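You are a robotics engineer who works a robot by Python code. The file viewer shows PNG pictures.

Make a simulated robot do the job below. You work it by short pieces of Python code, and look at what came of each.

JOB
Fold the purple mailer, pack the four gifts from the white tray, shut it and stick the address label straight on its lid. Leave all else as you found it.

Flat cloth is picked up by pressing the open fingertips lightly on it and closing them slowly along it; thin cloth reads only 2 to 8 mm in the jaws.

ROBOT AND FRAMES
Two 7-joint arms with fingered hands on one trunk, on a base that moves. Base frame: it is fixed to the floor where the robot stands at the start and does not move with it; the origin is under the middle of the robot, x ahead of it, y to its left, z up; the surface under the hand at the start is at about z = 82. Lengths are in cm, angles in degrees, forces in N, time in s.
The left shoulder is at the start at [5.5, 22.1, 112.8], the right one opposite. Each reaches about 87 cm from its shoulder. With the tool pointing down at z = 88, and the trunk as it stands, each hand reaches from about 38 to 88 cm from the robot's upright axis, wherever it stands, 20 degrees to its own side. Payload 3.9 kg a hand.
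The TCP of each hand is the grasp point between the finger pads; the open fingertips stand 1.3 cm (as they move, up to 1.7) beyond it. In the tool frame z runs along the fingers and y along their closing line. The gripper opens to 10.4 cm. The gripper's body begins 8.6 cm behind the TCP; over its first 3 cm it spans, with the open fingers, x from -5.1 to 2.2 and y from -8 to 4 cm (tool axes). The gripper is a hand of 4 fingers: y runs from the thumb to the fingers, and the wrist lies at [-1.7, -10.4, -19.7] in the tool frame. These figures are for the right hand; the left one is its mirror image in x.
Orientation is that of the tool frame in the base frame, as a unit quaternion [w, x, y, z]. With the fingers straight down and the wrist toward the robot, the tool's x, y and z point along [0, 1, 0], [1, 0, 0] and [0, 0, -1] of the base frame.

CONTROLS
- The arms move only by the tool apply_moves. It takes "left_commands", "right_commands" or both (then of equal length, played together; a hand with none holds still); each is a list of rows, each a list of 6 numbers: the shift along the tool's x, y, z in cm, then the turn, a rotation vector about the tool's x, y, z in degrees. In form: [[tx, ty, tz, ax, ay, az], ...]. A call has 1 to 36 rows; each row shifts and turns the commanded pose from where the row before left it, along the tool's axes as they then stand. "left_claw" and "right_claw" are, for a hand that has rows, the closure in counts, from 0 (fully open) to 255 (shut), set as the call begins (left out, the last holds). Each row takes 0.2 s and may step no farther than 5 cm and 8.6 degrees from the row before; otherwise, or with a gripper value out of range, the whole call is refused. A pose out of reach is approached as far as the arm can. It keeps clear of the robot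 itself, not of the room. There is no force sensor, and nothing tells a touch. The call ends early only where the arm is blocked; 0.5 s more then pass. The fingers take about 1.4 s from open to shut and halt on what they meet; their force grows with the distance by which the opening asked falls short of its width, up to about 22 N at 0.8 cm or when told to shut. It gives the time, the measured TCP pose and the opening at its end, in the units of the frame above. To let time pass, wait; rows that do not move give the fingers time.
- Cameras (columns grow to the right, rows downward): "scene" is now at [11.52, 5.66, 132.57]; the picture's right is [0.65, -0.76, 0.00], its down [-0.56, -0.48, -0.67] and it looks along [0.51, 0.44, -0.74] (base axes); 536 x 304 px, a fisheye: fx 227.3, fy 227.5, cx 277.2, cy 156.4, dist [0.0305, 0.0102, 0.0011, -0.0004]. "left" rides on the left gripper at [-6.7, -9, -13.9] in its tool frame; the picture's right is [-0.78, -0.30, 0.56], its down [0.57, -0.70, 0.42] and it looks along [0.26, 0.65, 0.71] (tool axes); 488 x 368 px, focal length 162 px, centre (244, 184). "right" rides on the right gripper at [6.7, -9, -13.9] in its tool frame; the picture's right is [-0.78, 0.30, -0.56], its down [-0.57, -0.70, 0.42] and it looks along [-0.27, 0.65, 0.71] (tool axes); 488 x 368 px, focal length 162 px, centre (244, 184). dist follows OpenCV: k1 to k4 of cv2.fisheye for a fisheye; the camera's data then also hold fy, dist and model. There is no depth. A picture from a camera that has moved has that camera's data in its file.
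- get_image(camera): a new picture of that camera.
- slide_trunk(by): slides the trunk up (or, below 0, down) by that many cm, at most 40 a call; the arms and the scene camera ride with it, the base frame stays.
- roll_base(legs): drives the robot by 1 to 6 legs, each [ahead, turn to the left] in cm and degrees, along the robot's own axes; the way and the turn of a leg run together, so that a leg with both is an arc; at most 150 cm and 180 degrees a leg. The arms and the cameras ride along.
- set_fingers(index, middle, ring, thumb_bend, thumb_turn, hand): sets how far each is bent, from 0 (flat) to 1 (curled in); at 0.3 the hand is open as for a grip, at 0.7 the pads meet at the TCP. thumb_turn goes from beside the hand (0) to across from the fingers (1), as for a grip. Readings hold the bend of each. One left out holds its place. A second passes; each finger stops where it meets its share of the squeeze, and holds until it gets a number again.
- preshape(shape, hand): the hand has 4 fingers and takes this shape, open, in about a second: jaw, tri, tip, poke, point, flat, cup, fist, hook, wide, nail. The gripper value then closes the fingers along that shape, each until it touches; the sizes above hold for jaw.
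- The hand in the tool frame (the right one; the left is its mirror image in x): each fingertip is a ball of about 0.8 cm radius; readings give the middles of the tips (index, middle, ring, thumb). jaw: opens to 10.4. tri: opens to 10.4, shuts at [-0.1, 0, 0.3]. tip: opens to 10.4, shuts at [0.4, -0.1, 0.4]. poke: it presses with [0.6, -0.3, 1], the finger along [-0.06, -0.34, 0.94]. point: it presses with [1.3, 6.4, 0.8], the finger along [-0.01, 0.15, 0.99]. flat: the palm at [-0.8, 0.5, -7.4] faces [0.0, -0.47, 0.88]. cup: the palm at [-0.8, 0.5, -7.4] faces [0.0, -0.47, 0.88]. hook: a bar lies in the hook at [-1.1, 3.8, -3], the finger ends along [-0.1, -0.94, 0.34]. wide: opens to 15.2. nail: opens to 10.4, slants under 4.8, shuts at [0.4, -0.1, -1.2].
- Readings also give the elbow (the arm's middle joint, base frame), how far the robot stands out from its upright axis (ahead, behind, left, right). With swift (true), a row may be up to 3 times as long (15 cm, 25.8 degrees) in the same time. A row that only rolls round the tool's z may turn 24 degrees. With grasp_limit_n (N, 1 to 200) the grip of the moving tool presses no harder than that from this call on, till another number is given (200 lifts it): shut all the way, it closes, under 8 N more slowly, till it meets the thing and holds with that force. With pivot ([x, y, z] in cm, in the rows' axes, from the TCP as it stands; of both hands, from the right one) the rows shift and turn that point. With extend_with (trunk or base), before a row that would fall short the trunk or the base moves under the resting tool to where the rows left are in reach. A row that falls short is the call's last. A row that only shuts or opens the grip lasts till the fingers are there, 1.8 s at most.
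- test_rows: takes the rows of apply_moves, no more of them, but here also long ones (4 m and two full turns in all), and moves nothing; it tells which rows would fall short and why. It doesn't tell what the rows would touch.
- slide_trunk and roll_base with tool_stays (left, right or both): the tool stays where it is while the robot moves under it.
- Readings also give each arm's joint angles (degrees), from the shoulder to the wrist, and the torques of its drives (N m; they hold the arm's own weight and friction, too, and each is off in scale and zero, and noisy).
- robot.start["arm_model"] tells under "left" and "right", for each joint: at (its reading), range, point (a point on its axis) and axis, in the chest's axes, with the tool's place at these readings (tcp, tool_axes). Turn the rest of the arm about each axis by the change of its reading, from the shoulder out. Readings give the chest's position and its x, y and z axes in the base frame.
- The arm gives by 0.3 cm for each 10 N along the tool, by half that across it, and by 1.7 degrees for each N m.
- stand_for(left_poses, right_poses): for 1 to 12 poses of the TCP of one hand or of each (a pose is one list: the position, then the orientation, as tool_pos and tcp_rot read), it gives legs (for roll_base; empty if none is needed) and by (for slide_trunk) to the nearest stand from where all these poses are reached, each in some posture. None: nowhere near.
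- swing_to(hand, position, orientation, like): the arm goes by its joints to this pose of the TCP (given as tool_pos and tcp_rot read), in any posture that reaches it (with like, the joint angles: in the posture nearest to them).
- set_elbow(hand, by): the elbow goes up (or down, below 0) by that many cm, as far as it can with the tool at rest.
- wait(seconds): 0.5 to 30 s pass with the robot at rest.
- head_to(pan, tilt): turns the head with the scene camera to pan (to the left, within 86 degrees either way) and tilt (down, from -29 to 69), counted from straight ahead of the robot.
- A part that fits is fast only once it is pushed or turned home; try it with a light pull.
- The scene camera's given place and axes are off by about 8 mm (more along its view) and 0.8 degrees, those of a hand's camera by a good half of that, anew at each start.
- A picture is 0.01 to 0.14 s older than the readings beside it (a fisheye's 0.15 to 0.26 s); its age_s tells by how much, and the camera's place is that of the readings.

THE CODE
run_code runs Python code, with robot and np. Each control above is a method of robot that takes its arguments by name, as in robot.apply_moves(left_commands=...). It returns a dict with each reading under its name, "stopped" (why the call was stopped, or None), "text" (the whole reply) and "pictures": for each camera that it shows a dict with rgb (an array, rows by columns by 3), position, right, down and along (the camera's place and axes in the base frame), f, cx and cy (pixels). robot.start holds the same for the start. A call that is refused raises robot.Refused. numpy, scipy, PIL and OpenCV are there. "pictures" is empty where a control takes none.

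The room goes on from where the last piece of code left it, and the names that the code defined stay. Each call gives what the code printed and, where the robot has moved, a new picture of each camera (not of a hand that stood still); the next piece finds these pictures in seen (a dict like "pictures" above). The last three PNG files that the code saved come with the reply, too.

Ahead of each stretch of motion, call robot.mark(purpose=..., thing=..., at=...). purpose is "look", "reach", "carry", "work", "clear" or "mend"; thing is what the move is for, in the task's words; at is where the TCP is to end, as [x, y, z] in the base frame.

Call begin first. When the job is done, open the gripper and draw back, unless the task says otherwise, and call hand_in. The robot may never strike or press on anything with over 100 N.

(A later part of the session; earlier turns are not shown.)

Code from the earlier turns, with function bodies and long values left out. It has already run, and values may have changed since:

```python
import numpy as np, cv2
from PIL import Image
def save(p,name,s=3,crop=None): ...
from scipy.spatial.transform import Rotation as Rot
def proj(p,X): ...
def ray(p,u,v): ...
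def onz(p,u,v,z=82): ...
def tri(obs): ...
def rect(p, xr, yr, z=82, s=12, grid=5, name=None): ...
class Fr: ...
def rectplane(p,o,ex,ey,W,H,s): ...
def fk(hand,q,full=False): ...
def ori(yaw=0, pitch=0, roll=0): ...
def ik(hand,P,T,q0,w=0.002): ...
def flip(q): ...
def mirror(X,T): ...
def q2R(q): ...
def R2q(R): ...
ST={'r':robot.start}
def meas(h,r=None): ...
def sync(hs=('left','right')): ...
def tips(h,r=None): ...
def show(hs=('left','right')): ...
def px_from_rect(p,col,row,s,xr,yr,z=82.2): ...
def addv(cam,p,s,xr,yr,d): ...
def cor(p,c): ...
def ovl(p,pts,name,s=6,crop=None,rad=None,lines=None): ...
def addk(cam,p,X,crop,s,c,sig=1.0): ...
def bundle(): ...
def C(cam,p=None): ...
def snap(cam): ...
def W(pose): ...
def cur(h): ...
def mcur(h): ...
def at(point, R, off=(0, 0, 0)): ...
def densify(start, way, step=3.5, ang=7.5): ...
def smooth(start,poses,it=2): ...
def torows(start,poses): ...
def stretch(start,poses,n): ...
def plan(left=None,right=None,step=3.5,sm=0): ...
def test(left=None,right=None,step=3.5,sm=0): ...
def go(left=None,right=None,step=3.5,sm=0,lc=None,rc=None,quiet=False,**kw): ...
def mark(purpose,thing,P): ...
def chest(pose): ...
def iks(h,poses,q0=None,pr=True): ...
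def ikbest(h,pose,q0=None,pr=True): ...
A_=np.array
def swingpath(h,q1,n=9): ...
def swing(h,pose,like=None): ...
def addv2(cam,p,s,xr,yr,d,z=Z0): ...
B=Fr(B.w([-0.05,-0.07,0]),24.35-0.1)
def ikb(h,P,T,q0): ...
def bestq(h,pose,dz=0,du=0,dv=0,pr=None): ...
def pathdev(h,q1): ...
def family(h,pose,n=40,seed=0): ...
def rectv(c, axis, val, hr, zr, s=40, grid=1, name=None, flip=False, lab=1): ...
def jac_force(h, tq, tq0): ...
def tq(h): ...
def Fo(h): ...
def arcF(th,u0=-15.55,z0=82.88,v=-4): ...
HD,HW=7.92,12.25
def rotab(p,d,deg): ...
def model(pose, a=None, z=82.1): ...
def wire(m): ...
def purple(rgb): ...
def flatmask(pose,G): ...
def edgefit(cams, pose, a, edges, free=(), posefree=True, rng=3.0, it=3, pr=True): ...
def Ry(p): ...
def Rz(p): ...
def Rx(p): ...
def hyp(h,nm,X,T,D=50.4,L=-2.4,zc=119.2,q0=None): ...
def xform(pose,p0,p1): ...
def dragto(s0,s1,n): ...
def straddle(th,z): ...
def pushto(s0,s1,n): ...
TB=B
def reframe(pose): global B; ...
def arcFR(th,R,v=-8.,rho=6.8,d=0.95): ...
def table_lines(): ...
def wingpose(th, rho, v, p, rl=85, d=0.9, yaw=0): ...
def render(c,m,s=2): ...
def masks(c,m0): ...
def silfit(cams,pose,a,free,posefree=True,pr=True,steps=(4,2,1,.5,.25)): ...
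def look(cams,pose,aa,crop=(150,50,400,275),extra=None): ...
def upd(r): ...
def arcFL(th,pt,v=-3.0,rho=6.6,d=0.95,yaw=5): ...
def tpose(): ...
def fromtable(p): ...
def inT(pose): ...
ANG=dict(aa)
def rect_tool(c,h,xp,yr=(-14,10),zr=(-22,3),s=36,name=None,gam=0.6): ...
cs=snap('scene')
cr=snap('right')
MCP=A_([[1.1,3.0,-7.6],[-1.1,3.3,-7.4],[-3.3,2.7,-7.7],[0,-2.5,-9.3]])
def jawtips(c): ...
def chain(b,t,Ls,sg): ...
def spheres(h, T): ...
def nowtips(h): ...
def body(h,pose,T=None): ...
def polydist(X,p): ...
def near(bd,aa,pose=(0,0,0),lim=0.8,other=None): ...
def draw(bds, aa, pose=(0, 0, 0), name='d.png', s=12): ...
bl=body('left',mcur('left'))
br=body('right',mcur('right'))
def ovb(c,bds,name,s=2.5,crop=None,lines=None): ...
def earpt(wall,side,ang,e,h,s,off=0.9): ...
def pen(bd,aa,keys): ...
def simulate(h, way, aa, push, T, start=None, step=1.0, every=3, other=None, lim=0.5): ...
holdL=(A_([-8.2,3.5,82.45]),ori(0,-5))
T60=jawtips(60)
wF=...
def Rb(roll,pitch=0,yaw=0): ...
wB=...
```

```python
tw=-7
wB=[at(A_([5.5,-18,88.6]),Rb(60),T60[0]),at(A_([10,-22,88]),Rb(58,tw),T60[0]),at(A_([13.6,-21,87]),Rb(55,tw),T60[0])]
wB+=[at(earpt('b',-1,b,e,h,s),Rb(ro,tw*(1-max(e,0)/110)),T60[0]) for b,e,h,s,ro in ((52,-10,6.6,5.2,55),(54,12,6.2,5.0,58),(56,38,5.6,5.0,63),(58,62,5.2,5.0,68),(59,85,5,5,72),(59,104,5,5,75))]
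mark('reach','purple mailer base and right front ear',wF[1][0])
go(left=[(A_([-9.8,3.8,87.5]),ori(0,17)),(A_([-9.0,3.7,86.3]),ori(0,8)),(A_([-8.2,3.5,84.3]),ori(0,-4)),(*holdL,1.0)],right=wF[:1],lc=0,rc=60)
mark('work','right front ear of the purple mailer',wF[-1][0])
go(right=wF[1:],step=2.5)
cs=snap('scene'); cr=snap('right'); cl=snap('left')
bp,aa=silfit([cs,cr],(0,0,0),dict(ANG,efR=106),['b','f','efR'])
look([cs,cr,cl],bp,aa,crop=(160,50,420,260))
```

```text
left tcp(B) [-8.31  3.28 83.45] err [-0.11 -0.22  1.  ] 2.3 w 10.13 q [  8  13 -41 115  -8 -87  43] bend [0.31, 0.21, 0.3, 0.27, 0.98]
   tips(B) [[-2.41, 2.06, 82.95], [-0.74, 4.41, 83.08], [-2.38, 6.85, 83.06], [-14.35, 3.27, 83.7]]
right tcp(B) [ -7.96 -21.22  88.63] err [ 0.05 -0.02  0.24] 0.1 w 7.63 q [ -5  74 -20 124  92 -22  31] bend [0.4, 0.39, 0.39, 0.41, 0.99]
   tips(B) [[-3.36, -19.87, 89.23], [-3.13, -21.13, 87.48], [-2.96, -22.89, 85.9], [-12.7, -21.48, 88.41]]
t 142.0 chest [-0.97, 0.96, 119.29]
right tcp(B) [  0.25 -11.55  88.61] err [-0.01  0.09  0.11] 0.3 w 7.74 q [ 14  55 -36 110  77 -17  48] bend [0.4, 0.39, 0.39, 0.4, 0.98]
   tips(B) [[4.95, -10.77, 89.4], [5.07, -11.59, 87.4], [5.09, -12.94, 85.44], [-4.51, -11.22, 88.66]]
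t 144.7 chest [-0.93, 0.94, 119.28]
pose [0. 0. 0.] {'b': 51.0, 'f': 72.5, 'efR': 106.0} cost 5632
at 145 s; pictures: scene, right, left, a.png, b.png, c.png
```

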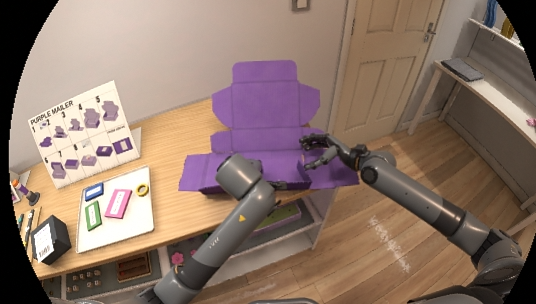

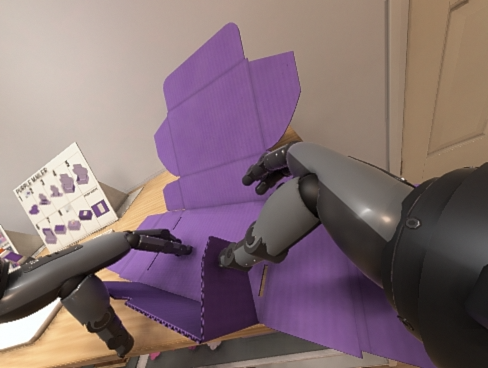

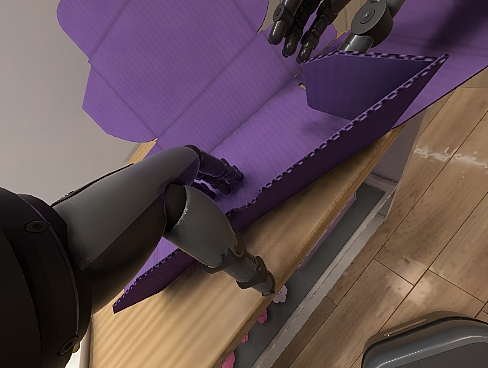

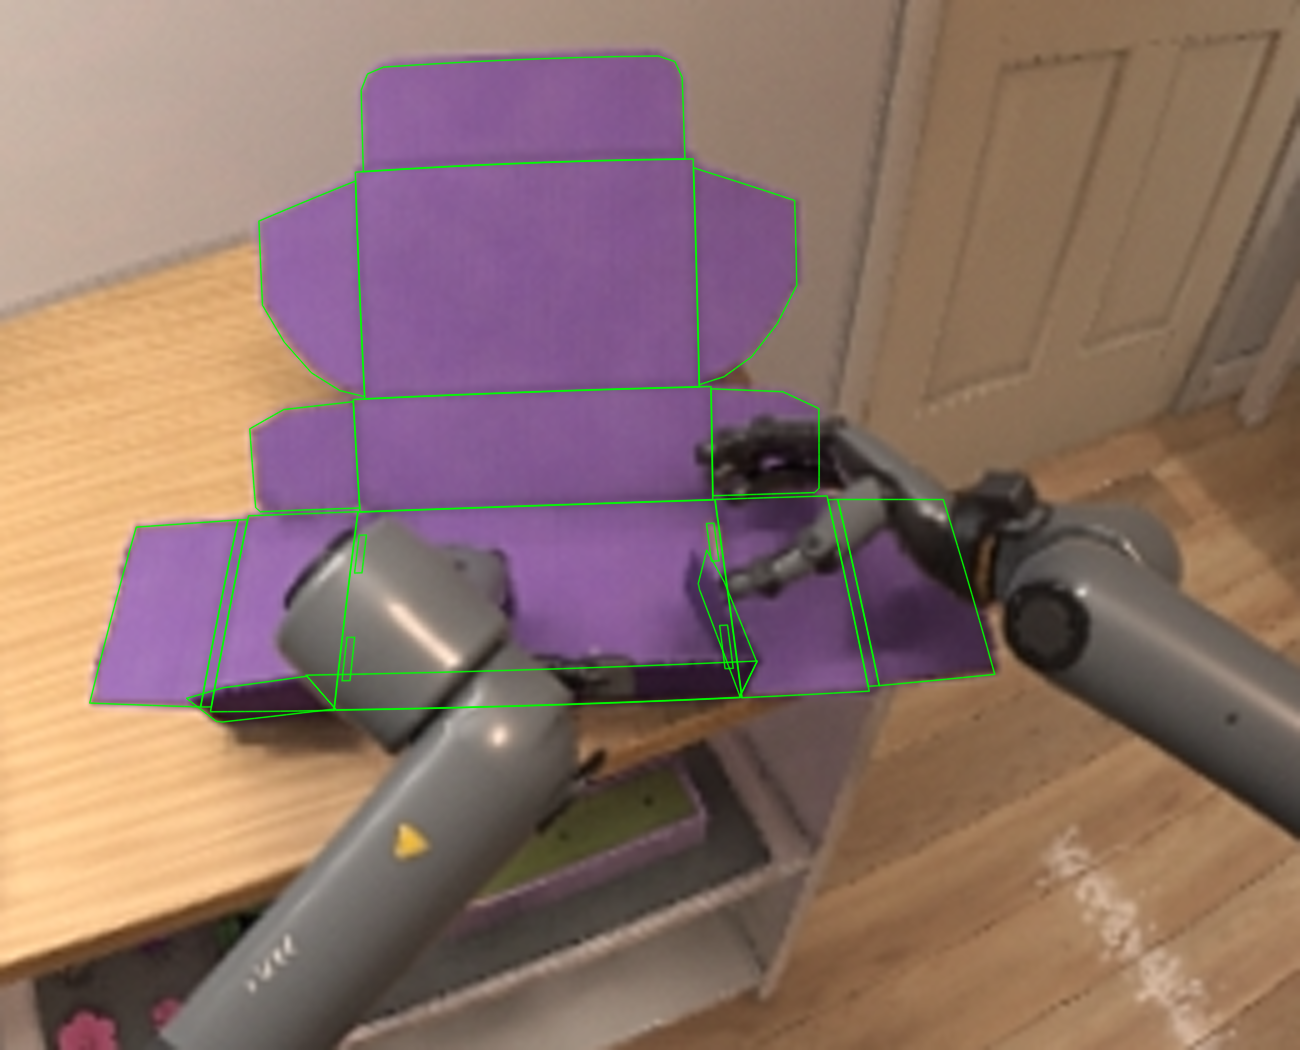

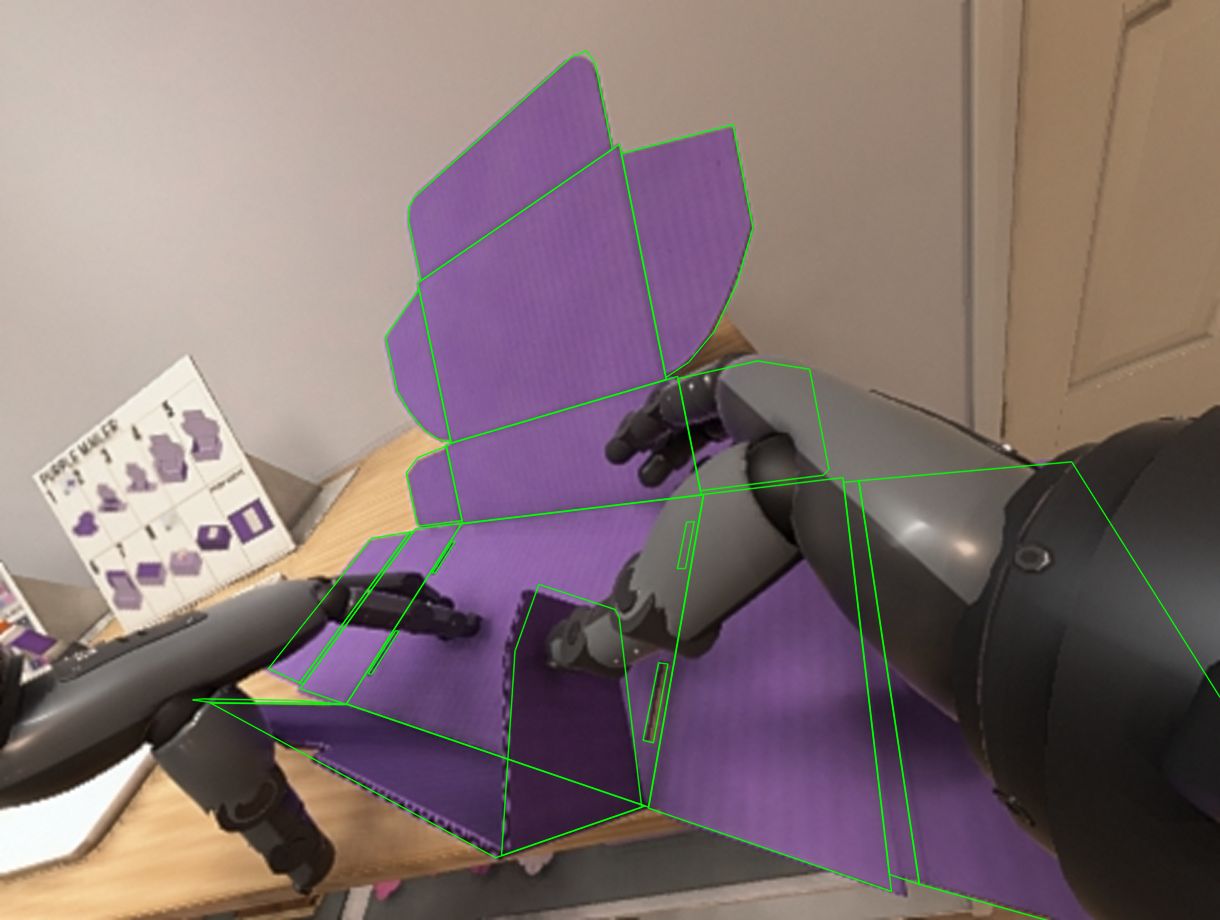

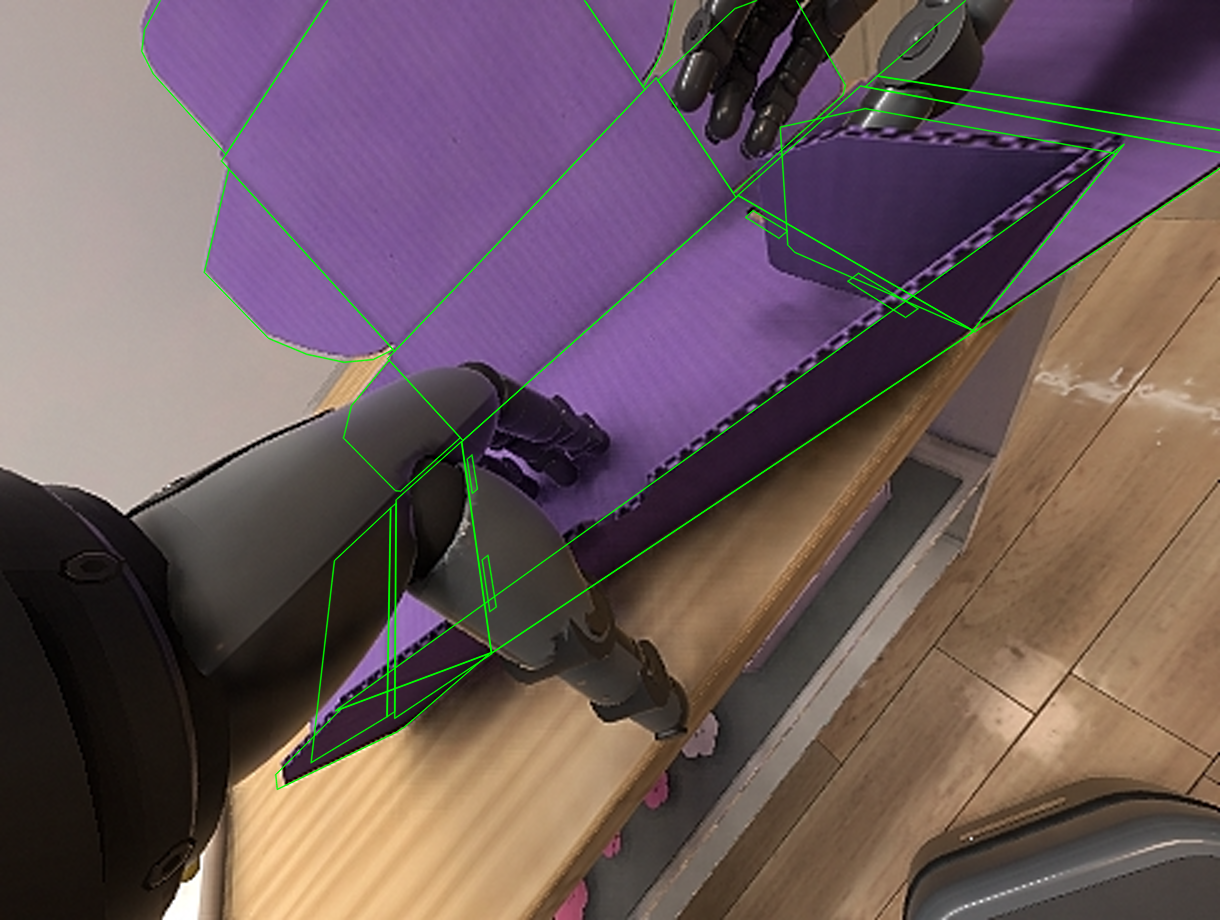

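```python
mark('work','right back ear of the purple mailer',wB[-1][0])
go(right=wB[:3]+[(*w,2.5) for w in wB[3:]],step=3.5)
cs=snap('scene'); cr=snap('right'); cl=snap('left')
bp,aa=silfit([cs,cr],(0,0,0),dict(ANG,efR=100,ebR=104,f=73),['b','lid'])
look([cs,cr,cl],bp,aa,crop=(160,50,420,260))
```

```text
right tcp(B) [  1.71 -12.96  88.41] err [ 0.25 -0.6   0.41] 1.2 w 8.2 q [ 11  47 -26 102 107 -23  17] bend [0.39, 0.37, 0.35, 0.39, 0.99]
   tips(B) [[6.4, -12.39, 89.41], [6.81, -12.91, 87.2], [7.07, -14.05, 85.36], [-3.17, -12.55, 88.25]]
t 148.2 chest [-1.05, 0.83, 119.2]
pose [-0.5   0.31 -1.35] {'b': 107.0, 'lid': -2.4} cost 7341
at 149 s; pictures: scene, right, a.png, b.png, c.png
```

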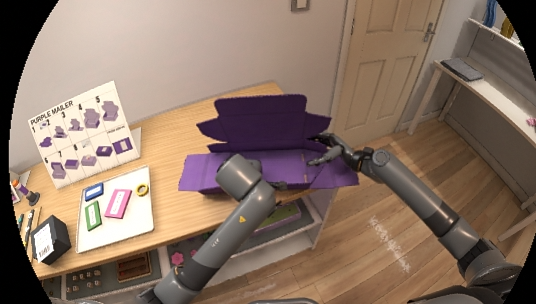

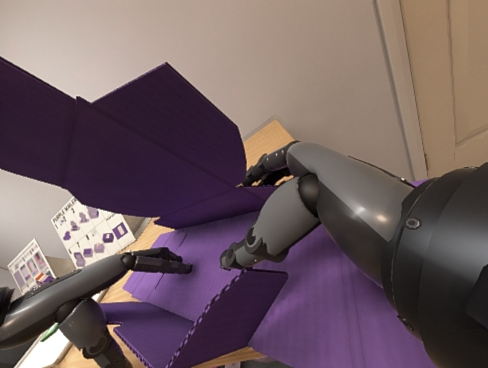

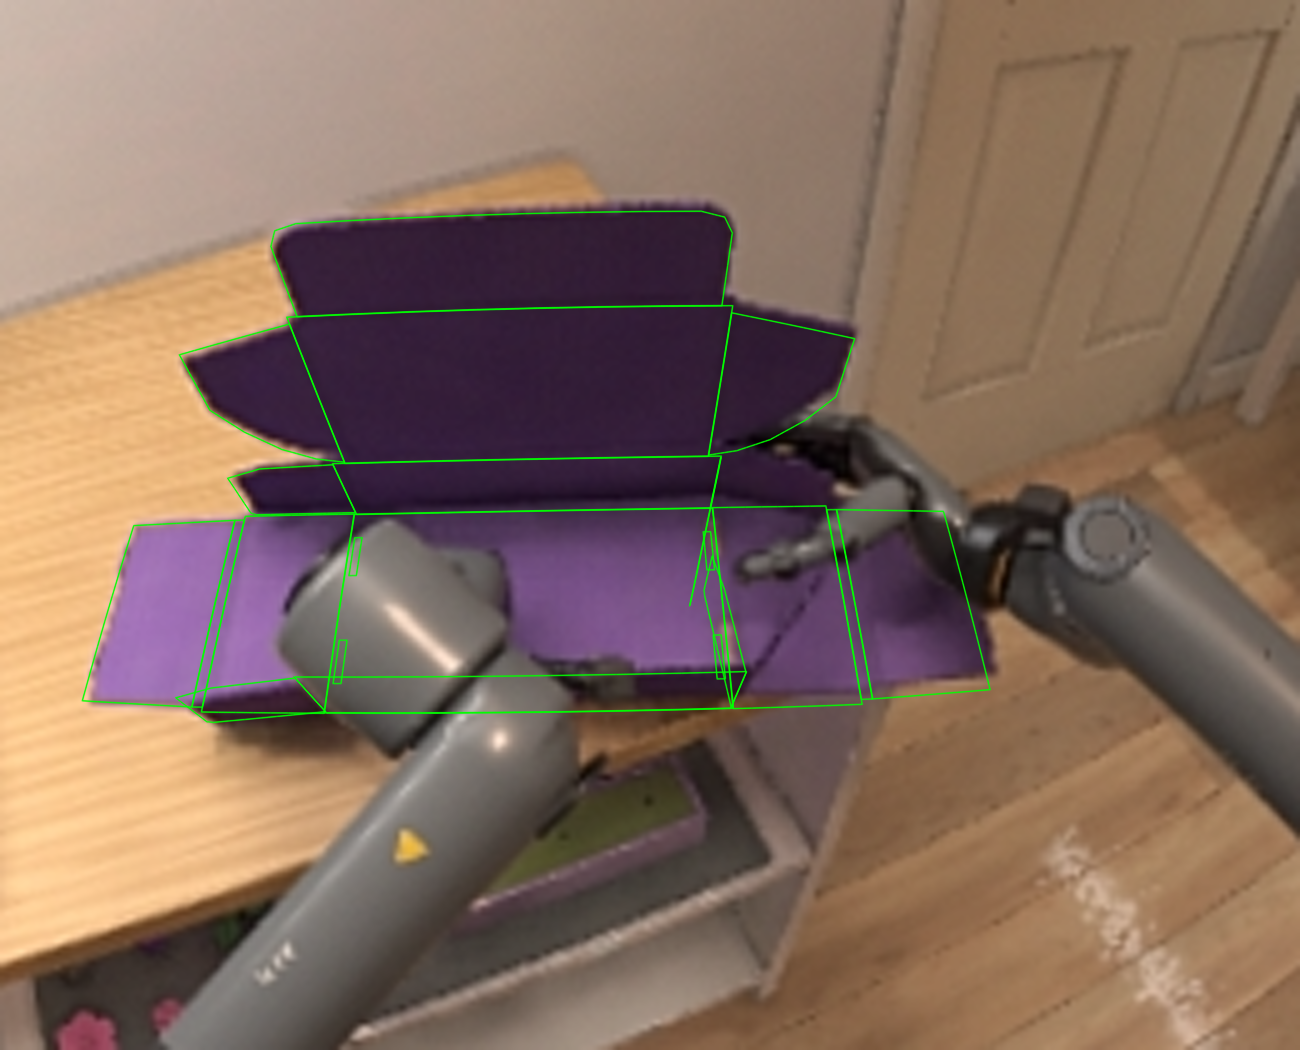

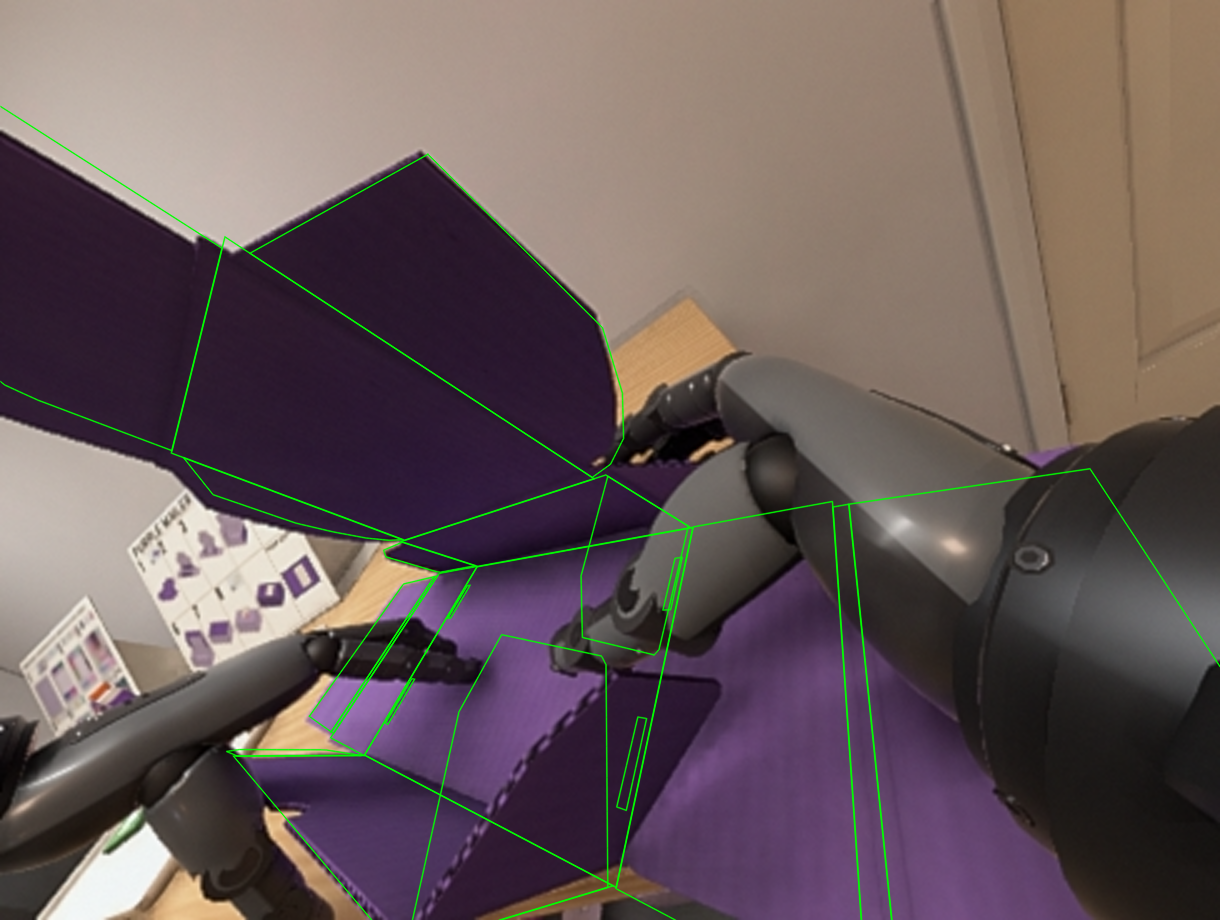

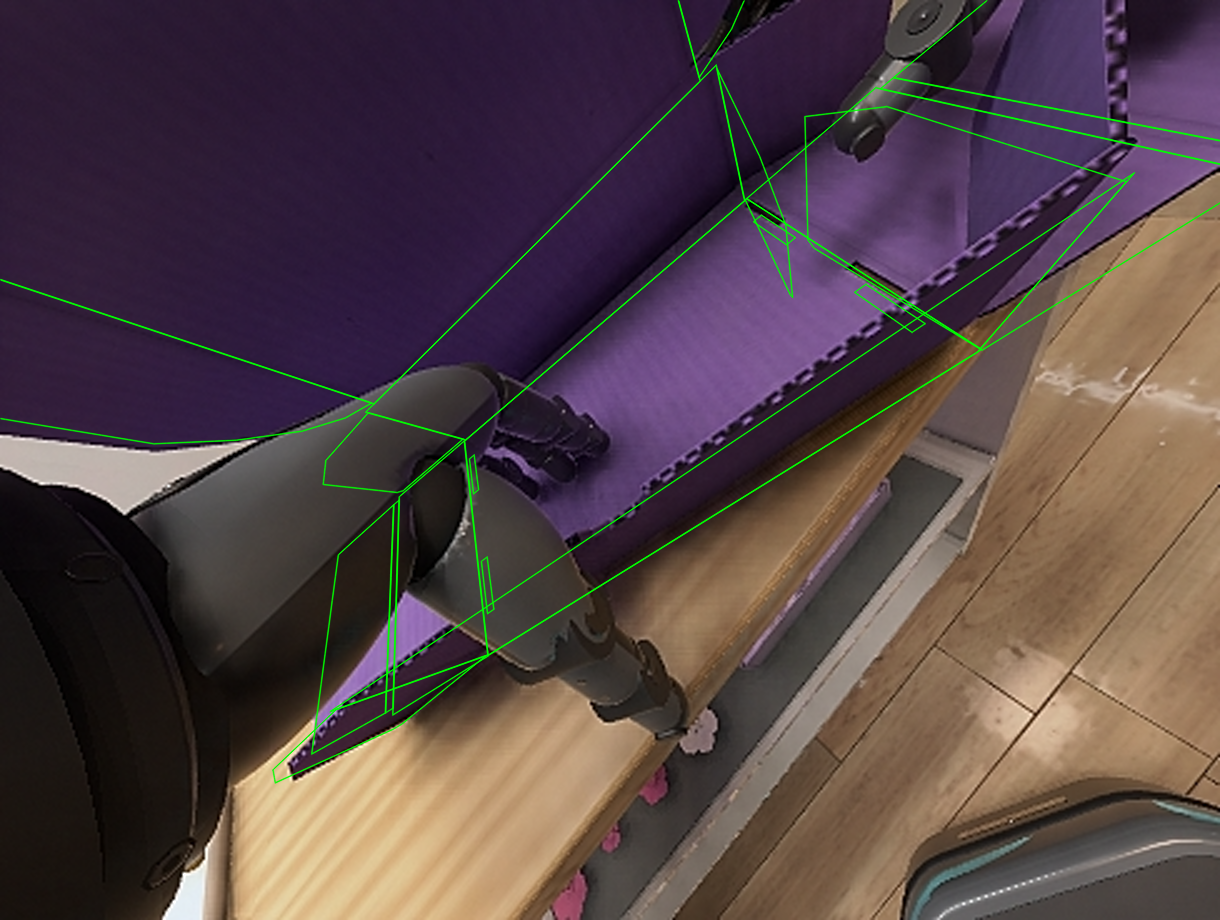

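```python
def gam(c,g=0.55): 
    d=dict(c); d['rgb']=(255*(c['rgb']/255.)**g).astype(np.uint8); return d
aa=dict(ANG,b=107,lid=-2,f=73,efR=48,ebR=15)
bp=A_([-.1,0,0])
look([gam(cs),gam(cr),gam(cl)],bp,aa,crop=(240,90,380,210))
print(near(body('right',mcur('right')),aa))
show()
```

```text
{'b': (-0.2, 'ix3'), 'lid': (0.4, 'ix3'), 'efR': (0.3, 'th2'), 'ebR': (-0.3, 'mid3'), 'wR': (0.1, 'ix3')}
left tcp(B) [-8.34  3.22 83.95] err [-0.14 -0.28  1.5 ] 3.1 w 9.56 q [  8  13 -41 116  -9 -87  43] bend [0.3, 0.31, 0.3, 0.36, 0.98]
   tips(B) [[-2.47, 2.0, 83.45], [-2.57, 4.34, 83.41], [-2.42, 6.8, 83.66], [-14.26, 3.17, 84.01]]
right tcp(B) [  1.71 -12.96  88.41] err [ 0.25 -0.6   0.41] 1.2 w 8.2 q [ 11  47 -26 102 107 -23  17] bend [0.39, 0.37, 0.35, 0.39, 0.99]
   tips(B) [[6.4, -12.39, 89.41], [6.81, -12.91, 87.2], [7.07, -14.05, 85.36], [-3.17, -12.55, 88.25]]
t 148.2 chest [-1.05, 0.83, 119.2]
at 149 s; pictures: a.png, b.png, c.png
```

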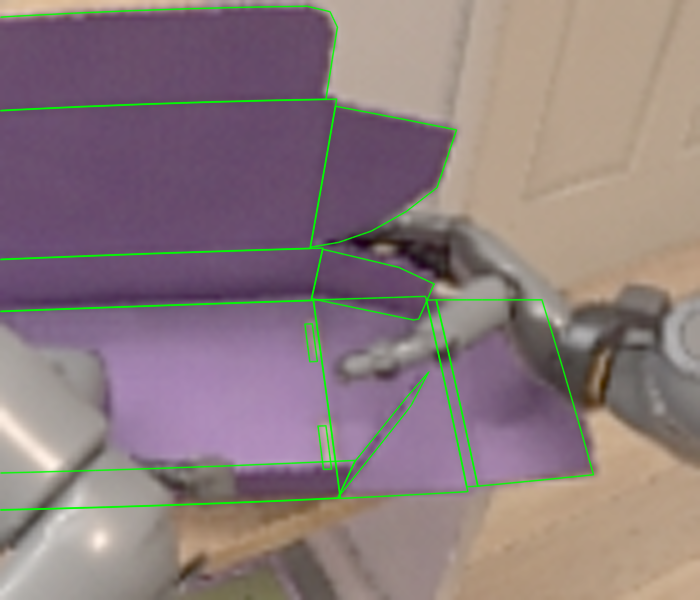

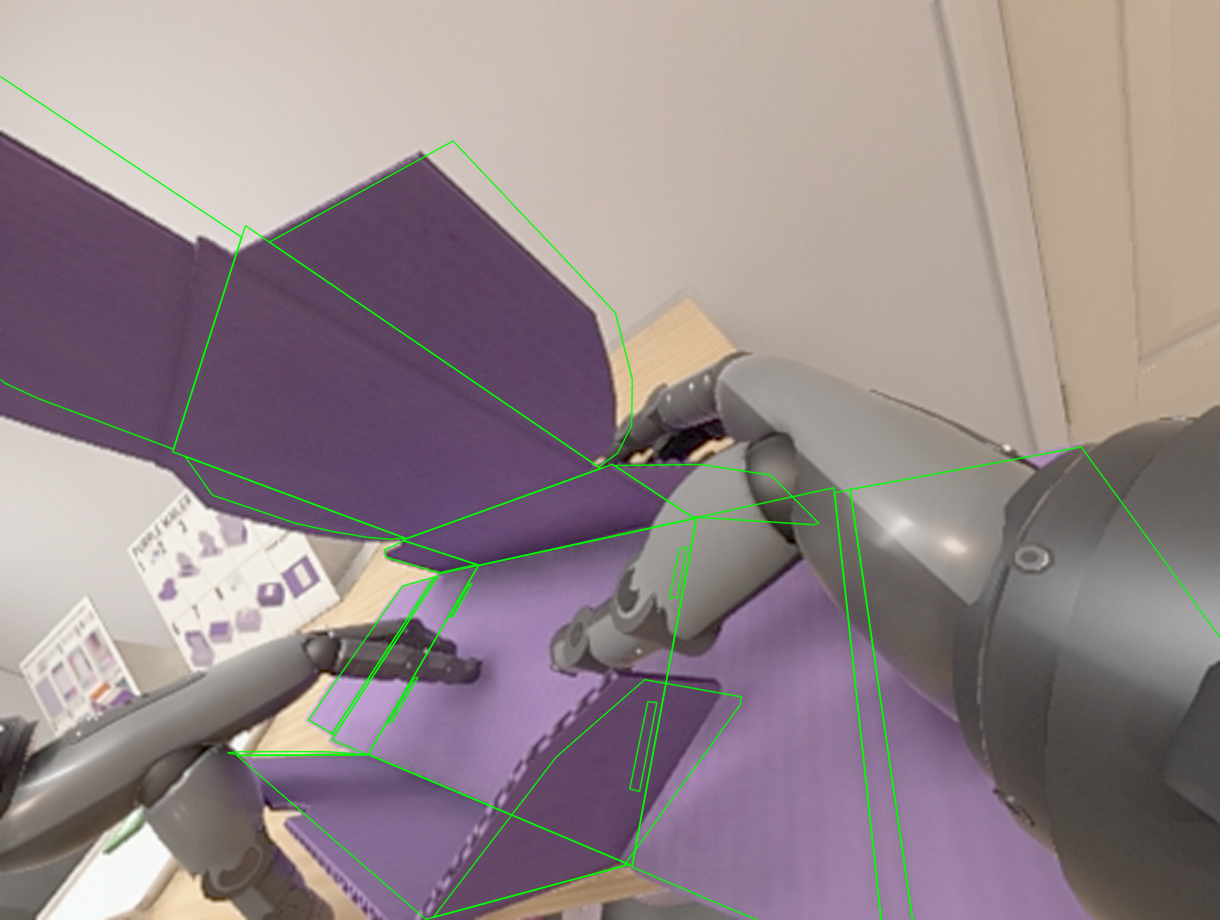

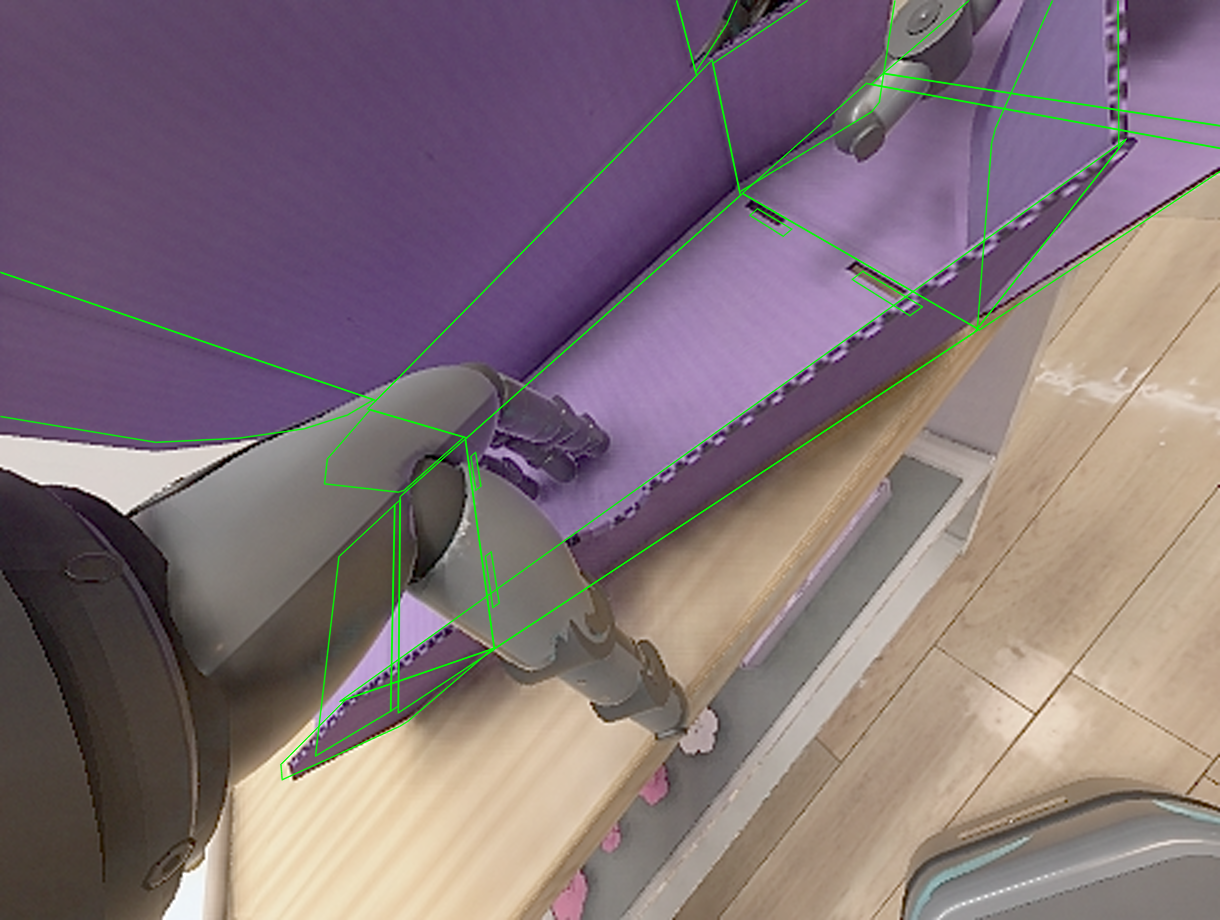

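```python
def Rp_(roll,tw,yaw=0): return ori(yaw,0,roll)@Rot.from_euler('z',tw,degrees=True).as_matrix()
wB2=[at(A_([8.6,-14.3,87.0]),Rp_(76,5),T60[1]),at(A_([10.3,-17,86.0]),Rp_(78,16),T60[1])]
wB2+=[at(earpt('b',-1,b,e,h,s),Rp_(ro,tw),T60[1]) for b,e,h,s,ro,tw in ((72,5,4.2,5.8,79,20),(72,25,3.9,5.8,80,20),(72,45,3.8,5.6,80,20),(72,65,3.8,5.2,82,20),(70,85,3.8,4.8,84,20),(68,104,3.8,4.5,84,20))]
a2=simulate('right',wB2,dict(ANG,efR=53,b=72,ebR=5,f=72),{'ebR':['ebR']},60,other=body('left',holdL,0),every=2)
test(right=wB2,step=2.5)
for p in (wB2[2],wB2[-1]): bestq('right',p,pr='b')
```

```text
0 [  2.1 -12.9  88.1] {'ebR': 5} {'efR': (0.0, 'th2'), 'ebR': (0.2, 'ring2')}
2 [  3.3 -13.8  88.4] {'ebR': 55} {'ebR': (-0.7, 'ix3')}
4 [  4.5 -15.   88.5] {'ebR': 63} {}
6 [  5.5 -16.3  88.4] {'ebR': 63} {}
8 [  5.7 -17.4  88.5] {'ebR': 63} {}
10 [  4.8 -17.8  88.8] {'ebR': 63} {}
12 [  3.5 -17.7  89. ] {'ebR': 63} {}
14 [  1.8 -16.6  89.4] {'ebR': 63} {}
16 [  0.9 -15.1  89.7] {'ebR': 68} {'ebR': (0.1, 'ix3')}
18 [  0.7 -13.5  90. ] {'ebR': 87} {'ebR': (0.0, 'ix3')}
20 [  1. -12.  90.] {'ebR': 107} {'ebR': (0.0, 'ix3')}
10 rows: every row is in reach
right fingertips at the last pose, as now bent (base frame): [[62.1, -3.9, 89.7], [61.7, -4.1, 87.5], [61.3, -4.8, 85.3], [52.9, -4.3, 91.9]]
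b r [ 12  32  -9  94  85 -48  45] 0.0 0.02 elb [-40. -40.  96.]
b r [  5  34 -15 106  82 -39  54] 0.0 0.03 elb [-43. -41.  95.]
at 149 s; pictures: scene
```

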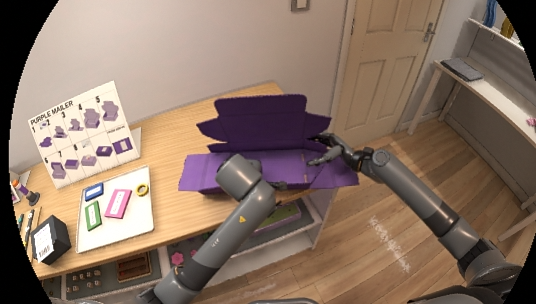

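```python
mark('mend','right back ear of the purple mailer',wB2[-1][0])
go(right=wB2[:5],step=2.2)
cs=snap('scene'); cr=snap('right'); cl=snap('left')
bp,aa=silfit([cs,cr],(0,0,0),dict(ANG,efR=53,ebR=45,f=72,b=72),['b','lid'])
look([gam(cs),gam(cr),gam(cl)],bp,aa,crop=(160,50,420,260)); show(('left',))
```

```text
right tcp(B) [  1.86 -16.6   89.73] err [0.04 0.02 0.29] 0.1 w 7.93 q [ 16  59 -32 104 109 -24  46] bend [0.4, 0.4, 0.39, 0.39, 0.99]
   tips(B) [[6.63, -16.34, 89.05], [5.85, -16.62, 87.05], [5.28, -17.44, 84.94], [-2.73, -15.97, 91.35]]
t 151.2 chest [-1.1, 0.96, 119.21]
pose [-0.12 -0.12 -0.3 ] {'b': 76.0, 'lid': -0.5} cost 7208
left tcp(B) [-8.44  3.27 83.83] err [-0.24 -0.23  1.38] 2.9 w 10.36 q [  8  13 -41 115  -8 -87  43] bend [0.3, 0.3, 0.3, 0.29, 0.98]
   tips(B) [[-2.57, 2.05, 83.31], [-2.47, 4.38, 83.23], [-2.52, 6.86, 83.51], [-14.63, 3.19, 83.98]]
t 151.2 chest [-1.1, 0.96, 119.21]
at 151 s; pictures: scene, right, a.png, b.png, c.png
```

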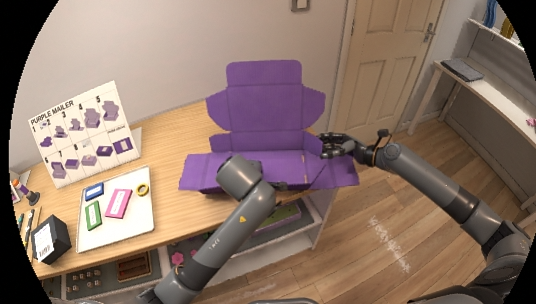

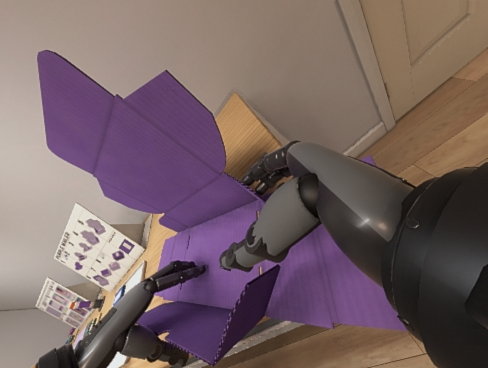

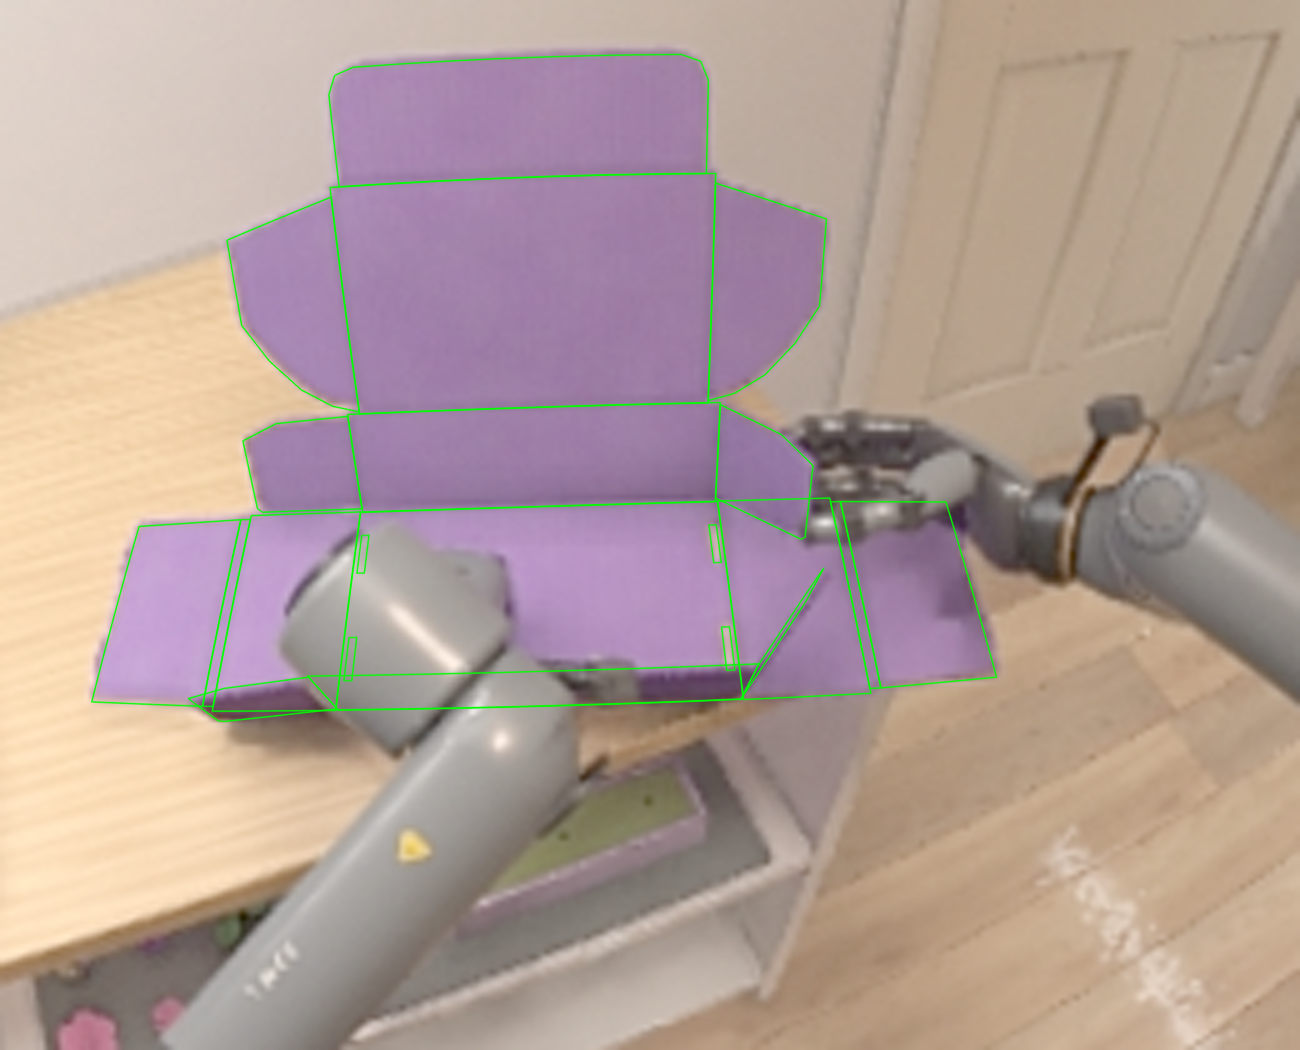

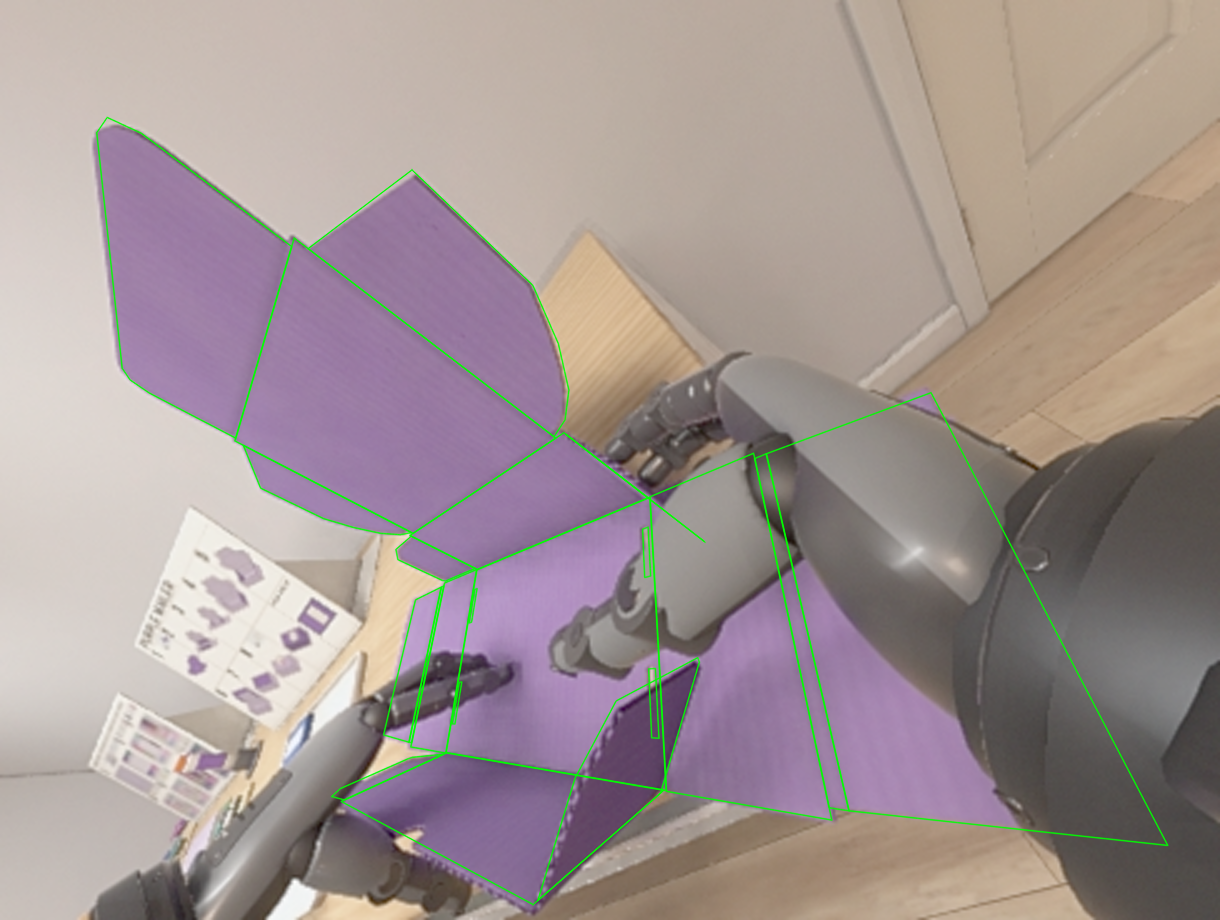

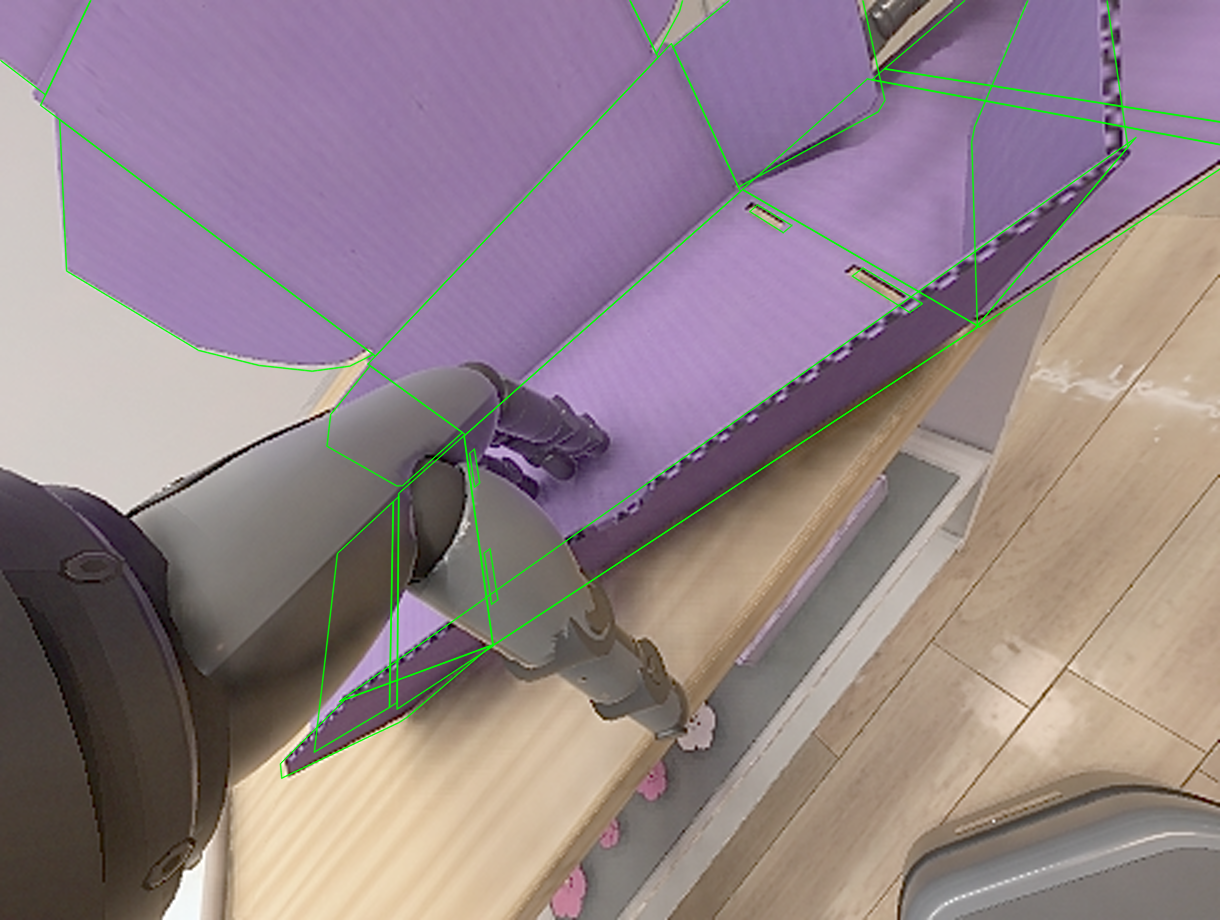

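```python
wB3=[at(earpt('b',-1,b,e,h,s),Rp_(ro,tw),T60[1]) for b,e,h,s,ro,tw in ((74,65,3.7,5.2,82,20),(72,87,3.6,4.8,84,20),(70,110,3.6,4.5,84,20))]
mark('work','right back ear of the purple mailer',wB3[-1][0])
go(right=wB3,step=2.2)
c1=[snap('scene'),snap('right'),snap('left')]
out=at(A_([5.5,-18.3,87.8]),Rp_(80,12),T60[1])
mark('clear','right back ear of the purple mailer',out[0])
go(right=[out],step=3)
cs=snap('scene'); cr=snap('right'); cl=snap('left')
bp,aa=silfit([cs,cr],(0,0,0),dict(ANG,efR=54,ebR=65,f=72,b=62),['b','lid'])
ovl(gam(c1[2]),[],'a.png',2.5,lines=wire(model(bp,dict(aa,b=68,ebR=110))))
ovl(gam(cr),[],'b.png',2.5,lines=wire(model(bp,aa))); ovl(gam(cl),[],'c.png',2.5,lines=wire(model(bp,aa)));
```

```text
right tcp(B) [  0.89 -11.35  90.01] err [0.11 0.18 0.28] 0.3 w 8.13 q [ 18  57 -38 107 105 -16  51] bend [0.39, 0.4, 0.39, 0.39, 0.99]
   tips(B) [[5.63, -10.86, 89.41], [4.89, -11.16, 87.35], [4.32, -11.83, 85.18], [-3.71, -10.84, 91.65]]
t 152.2 chest [-1.08, 0.98, 119.23]
right tcp(B) [  1.07 -18.23  89.99] err [0.01 0.11 0.08] 0.4 w 7.94 q [  9  54 -21 102 115 -29  28] bend [0.4, 0.4, 0.39, 0.39, 0.99]
   tips(B) [[5.86, -17.76, 90.08], [5.4, -18.12, 87.9], [5.15, -18.95, 85.73], [-3.71, -17.73, 90.94]]
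t 153.4 chest [-1.05, 0.97, 119.23]
pose [0. 0. 0.] {'b': 58.0, 'lid': 3.2} cost 6523
at 153 s; pictures: scene, right, a.png, b.png, c.png
```

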